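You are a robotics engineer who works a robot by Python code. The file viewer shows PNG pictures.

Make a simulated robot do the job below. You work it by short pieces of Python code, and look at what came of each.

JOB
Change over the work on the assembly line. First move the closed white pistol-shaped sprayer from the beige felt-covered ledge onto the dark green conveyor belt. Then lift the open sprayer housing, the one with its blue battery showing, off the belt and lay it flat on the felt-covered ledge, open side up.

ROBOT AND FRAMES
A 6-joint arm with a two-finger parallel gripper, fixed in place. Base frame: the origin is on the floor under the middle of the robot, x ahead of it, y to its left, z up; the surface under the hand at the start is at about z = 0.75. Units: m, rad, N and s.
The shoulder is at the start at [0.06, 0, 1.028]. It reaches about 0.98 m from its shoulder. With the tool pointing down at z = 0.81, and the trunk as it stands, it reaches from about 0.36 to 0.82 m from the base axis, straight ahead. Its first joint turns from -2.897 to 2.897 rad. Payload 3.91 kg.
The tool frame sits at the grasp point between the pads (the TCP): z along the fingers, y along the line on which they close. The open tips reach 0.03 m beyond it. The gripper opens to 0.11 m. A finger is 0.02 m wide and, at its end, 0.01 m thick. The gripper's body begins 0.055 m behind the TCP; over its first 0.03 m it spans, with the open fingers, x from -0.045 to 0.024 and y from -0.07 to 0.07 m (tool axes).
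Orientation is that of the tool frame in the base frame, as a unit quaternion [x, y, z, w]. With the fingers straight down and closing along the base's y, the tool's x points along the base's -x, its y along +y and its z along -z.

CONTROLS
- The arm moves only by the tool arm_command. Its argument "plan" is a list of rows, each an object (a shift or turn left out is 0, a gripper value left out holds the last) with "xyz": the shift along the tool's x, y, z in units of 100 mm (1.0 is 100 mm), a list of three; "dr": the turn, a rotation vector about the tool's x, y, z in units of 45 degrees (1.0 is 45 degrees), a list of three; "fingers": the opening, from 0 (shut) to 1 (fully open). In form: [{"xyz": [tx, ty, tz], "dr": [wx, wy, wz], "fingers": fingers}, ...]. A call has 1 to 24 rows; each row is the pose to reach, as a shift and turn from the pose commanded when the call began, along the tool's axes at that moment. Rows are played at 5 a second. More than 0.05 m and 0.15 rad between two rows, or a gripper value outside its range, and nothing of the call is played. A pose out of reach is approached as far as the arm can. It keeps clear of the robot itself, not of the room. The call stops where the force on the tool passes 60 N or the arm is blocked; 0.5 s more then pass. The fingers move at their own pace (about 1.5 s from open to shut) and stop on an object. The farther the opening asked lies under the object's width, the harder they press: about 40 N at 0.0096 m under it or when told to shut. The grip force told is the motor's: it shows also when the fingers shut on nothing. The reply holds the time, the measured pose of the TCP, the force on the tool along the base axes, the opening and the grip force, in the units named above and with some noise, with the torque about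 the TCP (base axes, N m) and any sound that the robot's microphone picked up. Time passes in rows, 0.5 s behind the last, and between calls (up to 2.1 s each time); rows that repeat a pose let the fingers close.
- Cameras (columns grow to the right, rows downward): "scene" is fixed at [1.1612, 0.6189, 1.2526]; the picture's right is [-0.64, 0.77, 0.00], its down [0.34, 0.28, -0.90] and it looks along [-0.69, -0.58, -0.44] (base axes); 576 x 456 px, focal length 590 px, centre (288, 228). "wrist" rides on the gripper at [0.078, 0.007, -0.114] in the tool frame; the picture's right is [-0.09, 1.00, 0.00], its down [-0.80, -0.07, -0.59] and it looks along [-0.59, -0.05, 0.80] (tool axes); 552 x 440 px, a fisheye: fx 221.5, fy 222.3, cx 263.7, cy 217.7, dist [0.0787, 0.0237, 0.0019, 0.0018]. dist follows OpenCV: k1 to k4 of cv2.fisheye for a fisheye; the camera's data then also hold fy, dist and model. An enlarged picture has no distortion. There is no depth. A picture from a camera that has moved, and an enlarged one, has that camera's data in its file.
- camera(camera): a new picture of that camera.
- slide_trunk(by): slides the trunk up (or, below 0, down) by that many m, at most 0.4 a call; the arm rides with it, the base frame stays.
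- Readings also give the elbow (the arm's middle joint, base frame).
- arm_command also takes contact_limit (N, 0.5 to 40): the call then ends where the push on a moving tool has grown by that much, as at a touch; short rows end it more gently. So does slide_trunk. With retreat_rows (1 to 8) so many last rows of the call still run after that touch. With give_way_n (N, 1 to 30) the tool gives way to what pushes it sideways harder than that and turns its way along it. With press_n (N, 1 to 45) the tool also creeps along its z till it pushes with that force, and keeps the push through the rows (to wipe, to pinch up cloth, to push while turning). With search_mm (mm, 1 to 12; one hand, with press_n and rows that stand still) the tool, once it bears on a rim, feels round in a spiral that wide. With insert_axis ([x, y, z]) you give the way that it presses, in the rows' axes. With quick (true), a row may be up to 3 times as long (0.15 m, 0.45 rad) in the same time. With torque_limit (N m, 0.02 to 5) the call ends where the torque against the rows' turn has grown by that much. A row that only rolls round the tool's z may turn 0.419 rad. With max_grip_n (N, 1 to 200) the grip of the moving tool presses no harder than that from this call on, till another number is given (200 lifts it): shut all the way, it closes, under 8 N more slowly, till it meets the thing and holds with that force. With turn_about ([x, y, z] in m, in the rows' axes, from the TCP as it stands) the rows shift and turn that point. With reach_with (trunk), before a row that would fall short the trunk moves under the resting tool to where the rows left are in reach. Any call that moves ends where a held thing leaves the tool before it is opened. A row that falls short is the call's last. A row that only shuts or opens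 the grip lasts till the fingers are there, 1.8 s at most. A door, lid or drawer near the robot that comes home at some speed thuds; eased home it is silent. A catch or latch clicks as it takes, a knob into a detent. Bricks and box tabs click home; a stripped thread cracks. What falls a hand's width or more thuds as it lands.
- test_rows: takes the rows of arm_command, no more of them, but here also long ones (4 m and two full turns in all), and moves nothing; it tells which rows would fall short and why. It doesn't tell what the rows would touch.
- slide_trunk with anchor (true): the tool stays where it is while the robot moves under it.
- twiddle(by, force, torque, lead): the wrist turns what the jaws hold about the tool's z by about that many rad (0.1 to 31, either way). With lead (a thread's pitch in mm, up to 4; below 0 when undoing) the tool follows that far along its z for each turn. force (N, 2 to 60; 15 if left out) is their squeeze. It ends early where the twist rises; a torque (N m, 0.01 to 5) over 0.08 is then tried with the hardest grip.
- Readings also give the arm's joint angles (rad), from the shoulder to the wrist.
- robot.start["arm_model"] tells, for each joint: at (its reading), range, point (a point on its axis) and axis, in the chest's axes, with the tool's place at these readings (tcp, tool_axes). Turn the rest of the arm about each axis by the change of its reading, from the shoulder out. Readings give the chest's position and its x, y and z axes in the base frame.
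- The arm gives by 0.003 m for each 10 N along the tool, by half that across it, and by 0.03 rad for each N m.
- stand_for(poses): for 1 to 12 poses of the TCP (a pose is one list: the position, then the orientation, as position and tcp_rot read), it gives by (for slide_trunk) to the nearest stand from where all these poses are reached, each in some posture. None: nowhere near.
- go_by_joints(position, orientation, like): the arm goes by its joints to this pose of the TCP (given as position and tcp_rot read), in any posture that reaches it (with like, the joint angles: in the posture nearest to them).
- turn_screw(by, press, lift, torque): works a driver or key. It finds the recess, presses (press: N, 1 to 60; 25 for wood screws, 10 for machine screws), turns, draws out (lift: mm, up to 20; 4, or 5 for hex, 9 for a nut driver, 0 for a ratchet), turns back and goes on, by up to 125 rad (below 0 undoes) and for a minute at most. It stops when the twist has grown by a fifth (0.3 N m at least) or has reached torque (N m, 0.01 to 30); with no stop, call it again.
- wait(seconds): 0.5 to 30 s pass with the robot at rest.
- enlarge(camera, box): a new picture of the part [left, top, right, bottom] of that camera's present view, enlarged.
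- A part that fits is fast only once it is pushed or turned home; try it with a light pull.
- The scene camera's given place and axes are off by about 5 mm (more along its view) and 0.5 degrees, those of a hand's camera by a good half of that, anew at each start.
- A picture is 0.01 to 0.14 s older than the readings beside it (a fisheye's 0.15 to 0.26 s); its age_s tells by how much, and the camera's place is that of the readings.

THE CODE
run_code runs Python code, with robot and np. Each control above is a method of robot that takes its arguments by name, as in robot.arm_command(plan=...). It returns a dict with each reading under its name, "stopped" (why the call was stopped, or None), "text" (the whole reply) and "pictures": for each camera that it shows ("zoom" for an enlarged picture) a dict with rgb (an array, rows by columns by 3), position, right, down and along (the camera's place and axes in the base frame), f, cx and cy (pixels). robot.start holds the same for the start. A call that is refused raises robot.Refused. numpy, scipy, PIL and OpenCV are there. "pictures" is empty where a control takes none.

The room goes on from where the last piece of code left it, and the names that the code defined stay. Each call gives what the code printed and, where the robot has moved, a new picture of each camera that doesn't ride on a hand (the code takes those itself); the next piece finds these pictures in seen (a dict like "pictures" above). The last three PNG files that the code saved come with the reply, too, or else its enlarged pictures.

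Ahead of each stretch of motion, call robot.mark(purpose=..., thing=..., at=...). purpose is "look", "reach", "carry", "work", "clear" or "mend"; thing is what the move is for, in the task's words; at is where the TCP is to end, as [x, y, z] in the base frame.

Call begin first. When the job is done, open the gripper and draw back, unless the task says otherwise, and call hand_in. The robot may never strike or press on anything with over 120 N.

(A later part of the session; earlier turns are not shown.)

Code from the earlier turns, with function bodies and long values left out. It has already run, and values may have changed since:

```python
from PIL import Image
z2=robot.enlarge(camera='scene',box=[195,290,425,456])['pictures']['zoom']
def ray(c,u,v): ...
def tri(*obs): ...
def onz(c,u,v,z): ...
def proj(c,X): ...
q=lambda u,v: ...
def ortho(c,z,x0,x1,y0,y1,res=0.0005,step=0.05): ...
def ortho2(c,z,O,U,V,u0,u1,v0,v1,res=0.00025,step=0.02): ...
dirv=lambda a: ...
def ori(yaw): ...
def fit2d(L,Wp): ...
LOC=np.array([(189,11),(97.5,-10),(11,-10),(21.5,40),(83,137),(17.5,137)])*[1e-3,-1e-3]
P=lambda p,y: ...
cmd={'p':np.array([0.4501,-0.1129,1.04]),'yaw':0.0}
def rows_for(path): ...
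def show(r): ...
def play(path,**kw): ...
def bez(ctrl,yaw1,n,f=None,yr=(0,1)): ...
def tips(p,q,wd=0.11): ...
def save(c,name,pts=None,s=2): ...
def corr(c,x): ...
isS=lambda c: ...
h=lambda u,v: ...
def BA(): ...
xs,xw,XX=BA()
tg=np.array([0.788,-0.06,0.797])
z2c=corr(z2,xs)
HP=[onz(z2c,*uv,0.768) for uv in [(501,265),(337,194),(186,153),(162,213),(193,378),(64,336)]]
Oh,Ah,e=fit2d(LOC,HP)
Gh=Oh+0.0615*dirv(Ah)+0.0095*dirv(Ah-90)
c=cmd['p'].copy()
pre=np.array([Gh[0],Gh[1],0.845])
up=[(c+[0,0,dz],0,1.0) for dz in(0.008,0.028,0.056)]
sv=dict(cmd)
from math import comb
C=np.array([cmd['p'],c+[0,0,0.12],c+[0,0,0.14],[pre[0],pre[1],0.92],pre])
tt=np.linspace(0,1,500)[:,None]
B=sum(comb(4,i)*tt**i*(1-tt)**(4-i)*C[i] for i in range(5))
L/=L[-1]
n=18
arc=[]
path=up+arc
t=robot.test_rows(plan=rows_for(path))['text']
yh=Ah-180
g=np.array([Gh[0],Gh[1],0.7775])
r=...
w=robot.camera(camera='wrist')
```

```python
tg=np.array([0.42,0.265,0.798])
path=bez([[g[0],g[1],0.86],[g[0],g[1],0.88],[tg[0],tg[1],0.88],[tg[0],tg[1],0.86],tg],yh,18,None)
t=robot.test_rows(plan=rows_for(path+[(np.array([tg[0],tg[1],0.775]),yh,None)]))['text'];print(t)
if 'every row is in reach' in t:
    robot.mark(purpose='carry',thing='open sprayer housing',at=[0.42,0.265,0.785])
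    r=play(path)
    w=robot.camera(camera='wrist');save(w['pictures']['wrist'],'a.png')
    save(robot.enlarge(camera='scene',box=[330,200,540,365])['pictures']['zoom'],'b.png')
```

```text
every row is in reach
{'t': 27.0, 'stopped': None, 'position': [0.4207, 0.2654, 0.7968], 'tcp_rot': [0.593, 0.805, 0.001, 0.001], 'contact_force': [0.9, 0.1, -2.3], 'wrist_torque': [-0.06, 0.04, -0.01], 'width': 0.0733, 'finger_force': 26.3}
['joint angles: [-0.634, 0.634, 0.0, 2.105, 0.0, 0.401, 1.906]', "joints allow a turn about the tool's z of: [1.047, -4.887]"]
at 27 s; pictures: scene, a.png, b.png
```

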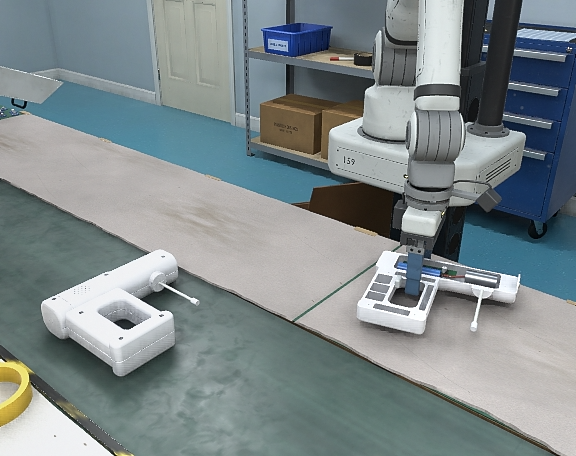

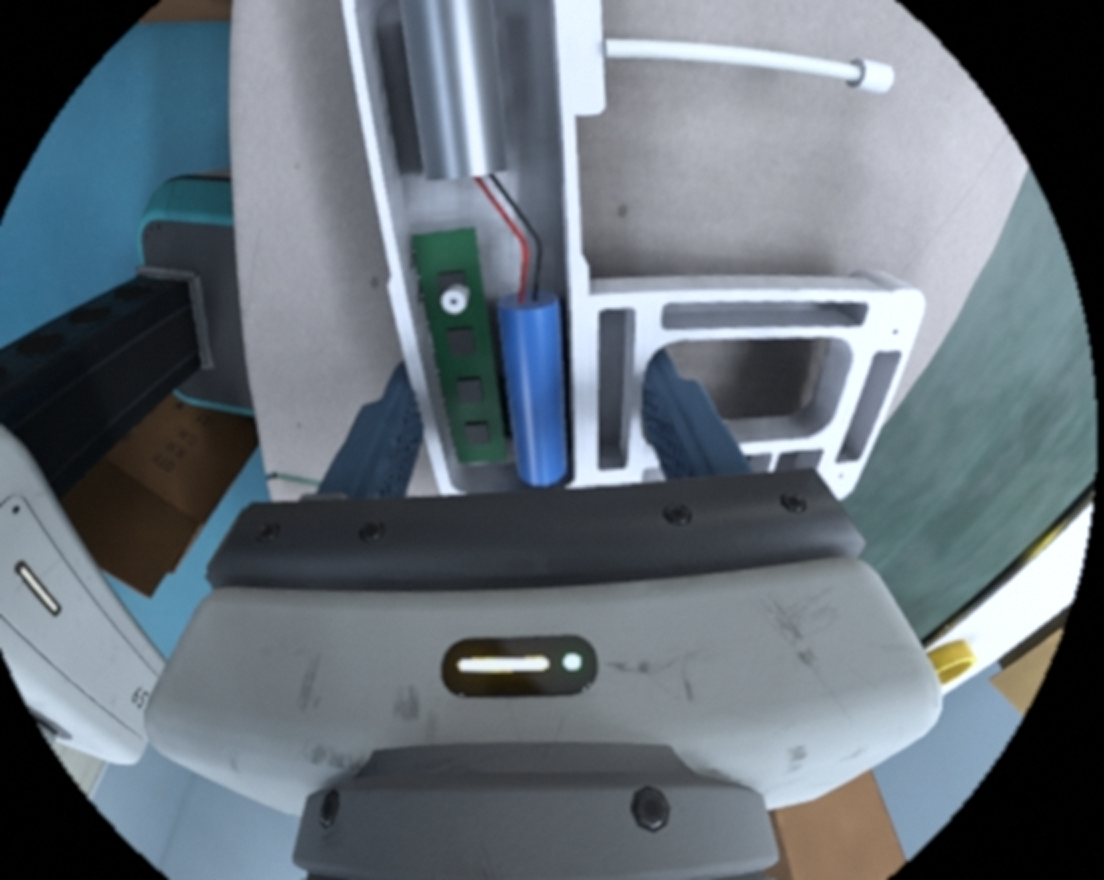

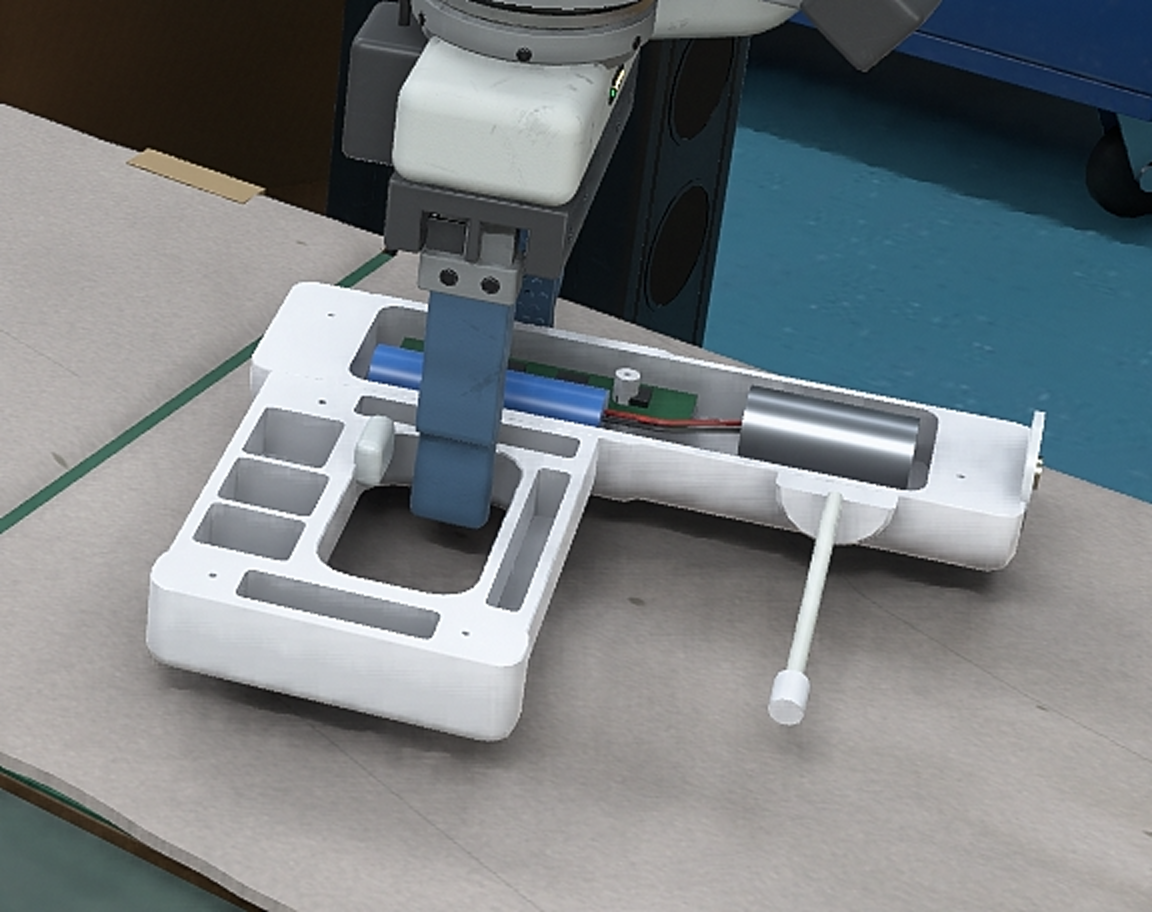

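```python
robot.mark(purpose='carry',thing='open sprayer housing',at=[0.42,0.265,0.785])
path=[(np.array([tg[0],tg[1],z]),yh,None) for z in [0.794,0.790,0.7875,0.785,0.783,0.781,0.779,0.777]]
r=play(path,contact_limit=3.5)
if r['stopped'] and 'force' in r['stopped'] and r['position'][2]<0.7875:
    c=np.array([tg[0],tg[1],r['position'][2]]);cmd['p']=c.copy()
    robot.mark(purpose='clear',thing='open sprayer housing',at=[0.42,0.265,0.95])
    r=play([(c,yh,1.0)])
    if r['width']>0.1: r=play(bez([[c[0],c[1],0.95]],yh,8,1.0))
za=robot.enlarge(camera='scene',box=[330,200,540,365])['pictures']['zoom'];save(za,'a.png')
zb=robot.enlarge(camera='scene',box=[0,200,260,405])['pictures']['zoom'];save(zb,'b.png')
w=robot.camera(camera='wrist');save(w['pictures']['wrist'],'c.png')
```

```text
{'t': 28.6, 'stopped': "stopped in row 5: the force on the tool changed by as much as was asked; the commanded pose now lies on the row's line, as far along as the tool got", 'position': [0.4197, 0.264, 0.7852], 'tcp_rot': [0.593, 0.805, 0.0, 0.0], 'contact_force': [0.0, -0.6, -2.7], 'wrist_torque': [-0.06, 0.07, 0.03], 'width': 0.0733, 'finger_force': 26.6}
['joint angles: [-0.634, 0.661, 0.0, 2.105, -0.002, 0.375, 1.906]', "joints allow a turn about the tool's z of: [1.047, -4.887]", "stopped in row 5: the force on the tool changed by as much as was asked; the commanded pose now lies on the row's line, as far along as the tool got"]
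{'t': 29.5, 'stopped': None, 'position': [0.4198, 0.2641, 0.785], 'tcp_rot': [0.593, 0.805, 0.0, 0.0], 'contact_force': [0.3, 0.0, 0.6], 'wrist_torque': [0.02, -0.02, -0.01], 'width': 0.1101, 'finger_force': 0.0}
['mean force: [0.23, 0.01, -0.38]', 'joint angles: [-0.634, 0.661, 0.0, 2.103, -0.002, 0.375, 1.906]', "joints allow a turn about the tool's z of: [1.047, -4.887]"]
{'t': 32.0, 'stopped': None, 'position': [0.4224, 0.265, 0.9496], 'tcp_rot': [0.593, 0.805, 0.0, 0.0], 'contact_force': [-0.5, -0.1, -0.4], 'wrist_torque': [-0.03, -0.02, 0.01], 'width': 0.1101, 'finger_force': 0.0}
['joint angles: [-0.634, 0.325, 0.0, 2.049, 0.0, 0.768, 1.906]', "joints allow a turn about the tool's z of: [1.047, -4.887]"]
at 32 s; pictures: scene, a.png, b.png, c.png
```

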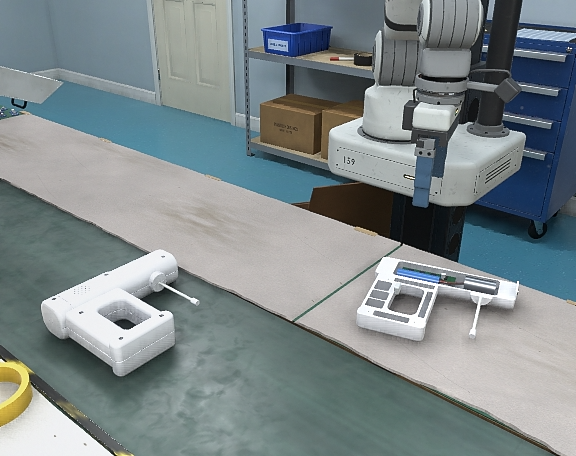

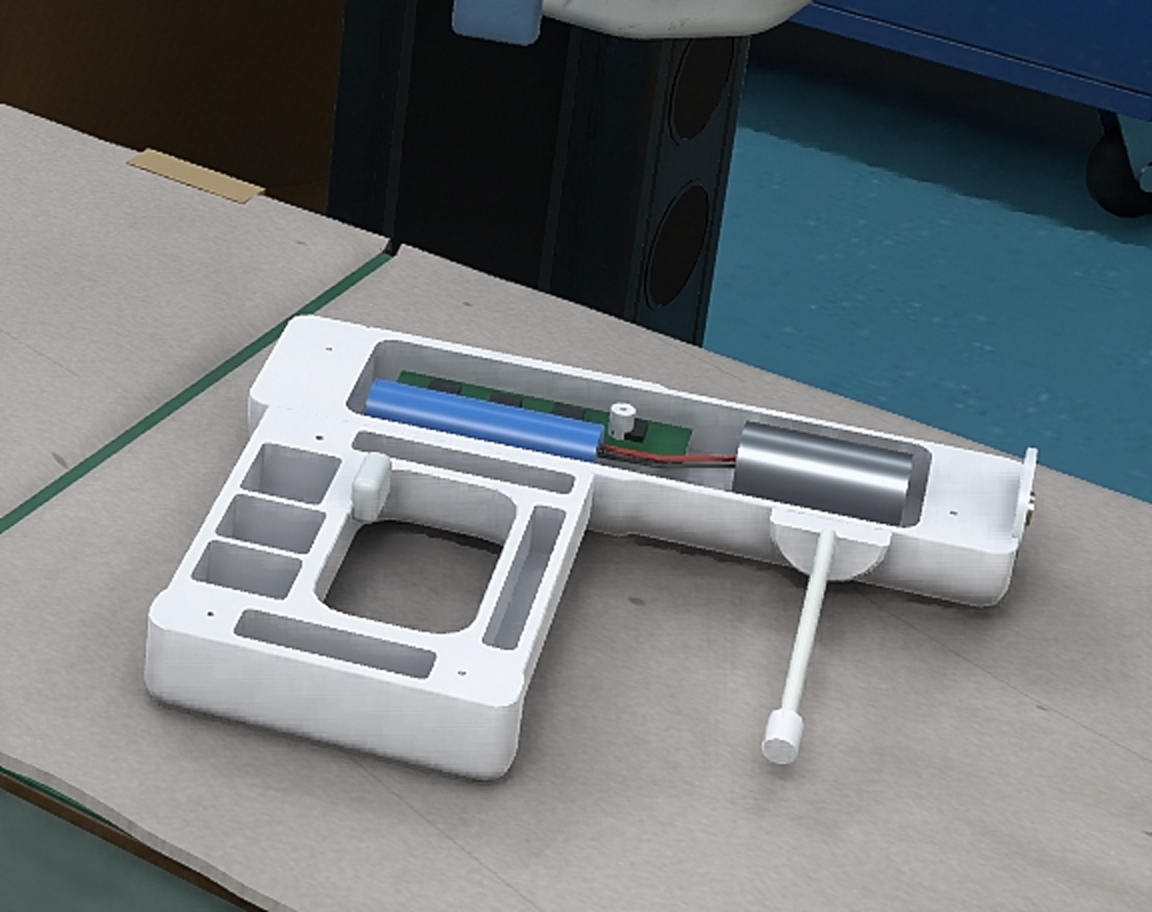

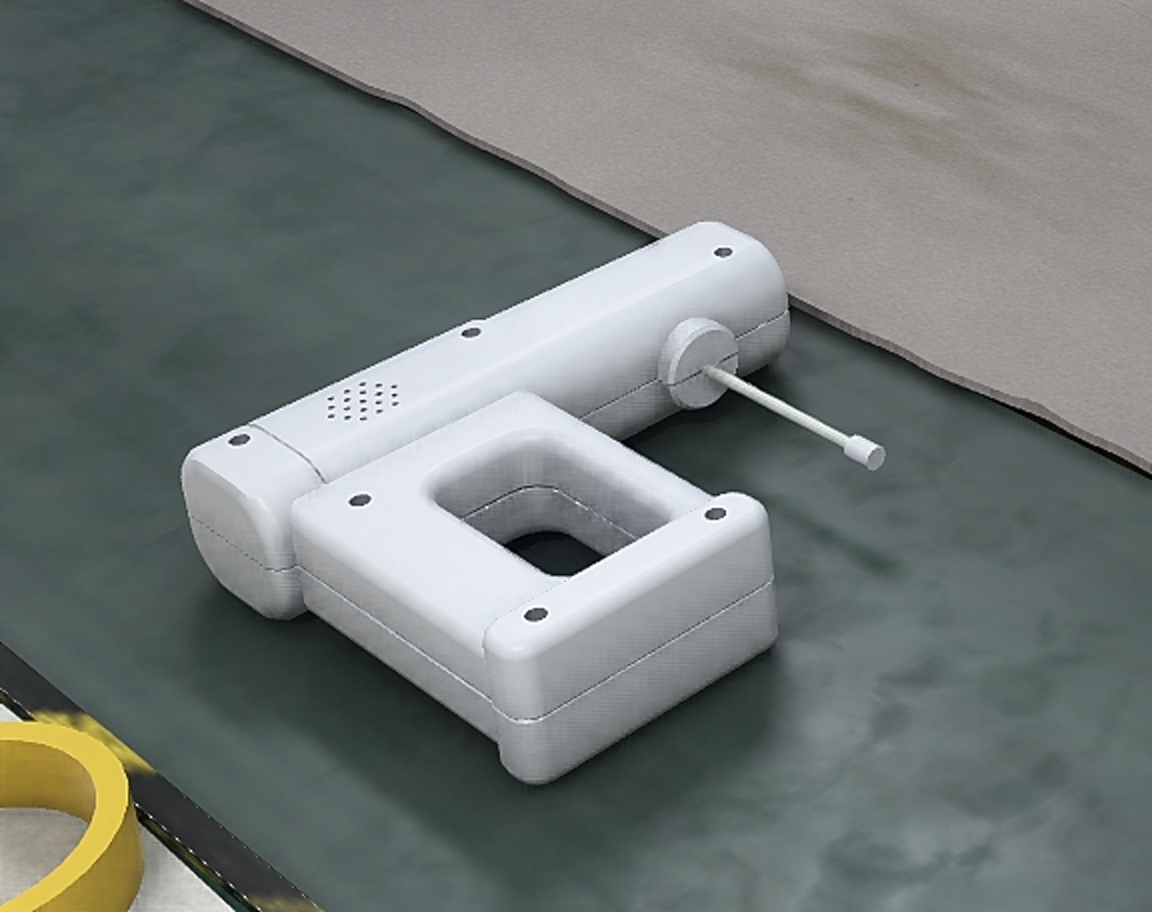

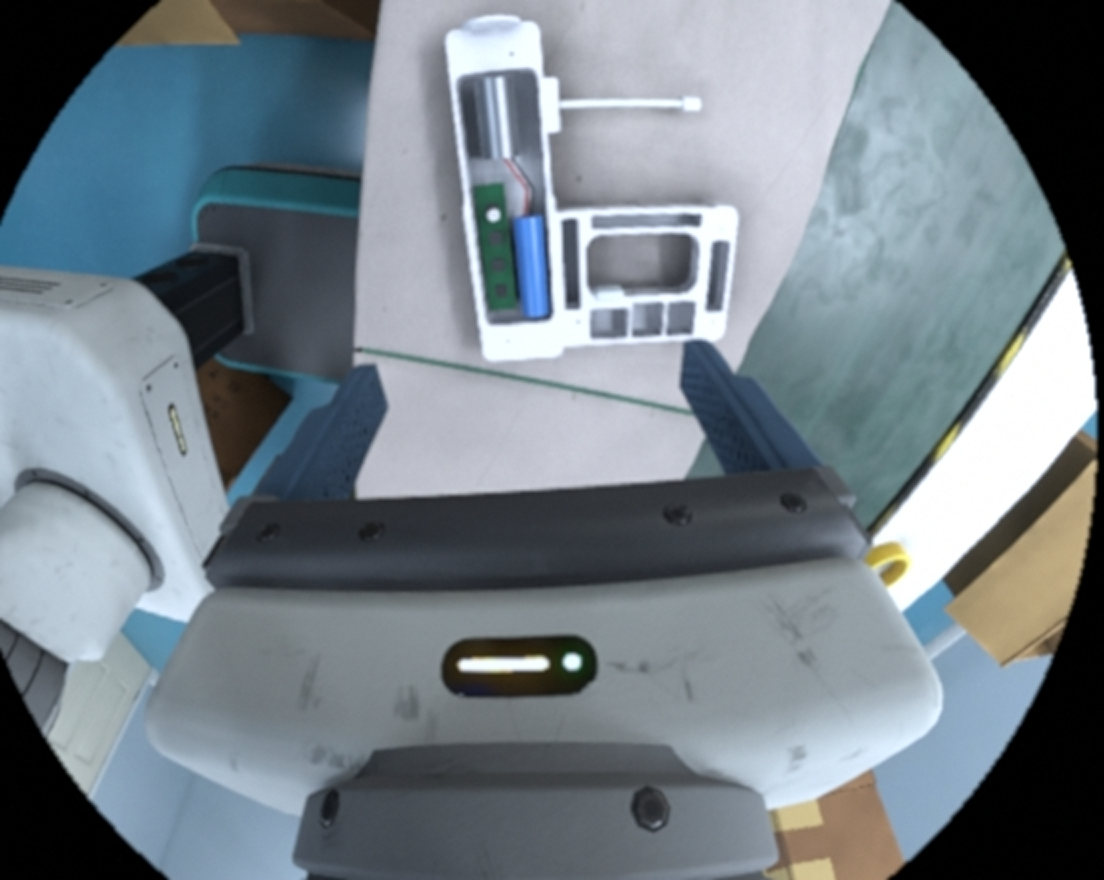

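Request:
hand_in()

```text
Handed in.
```

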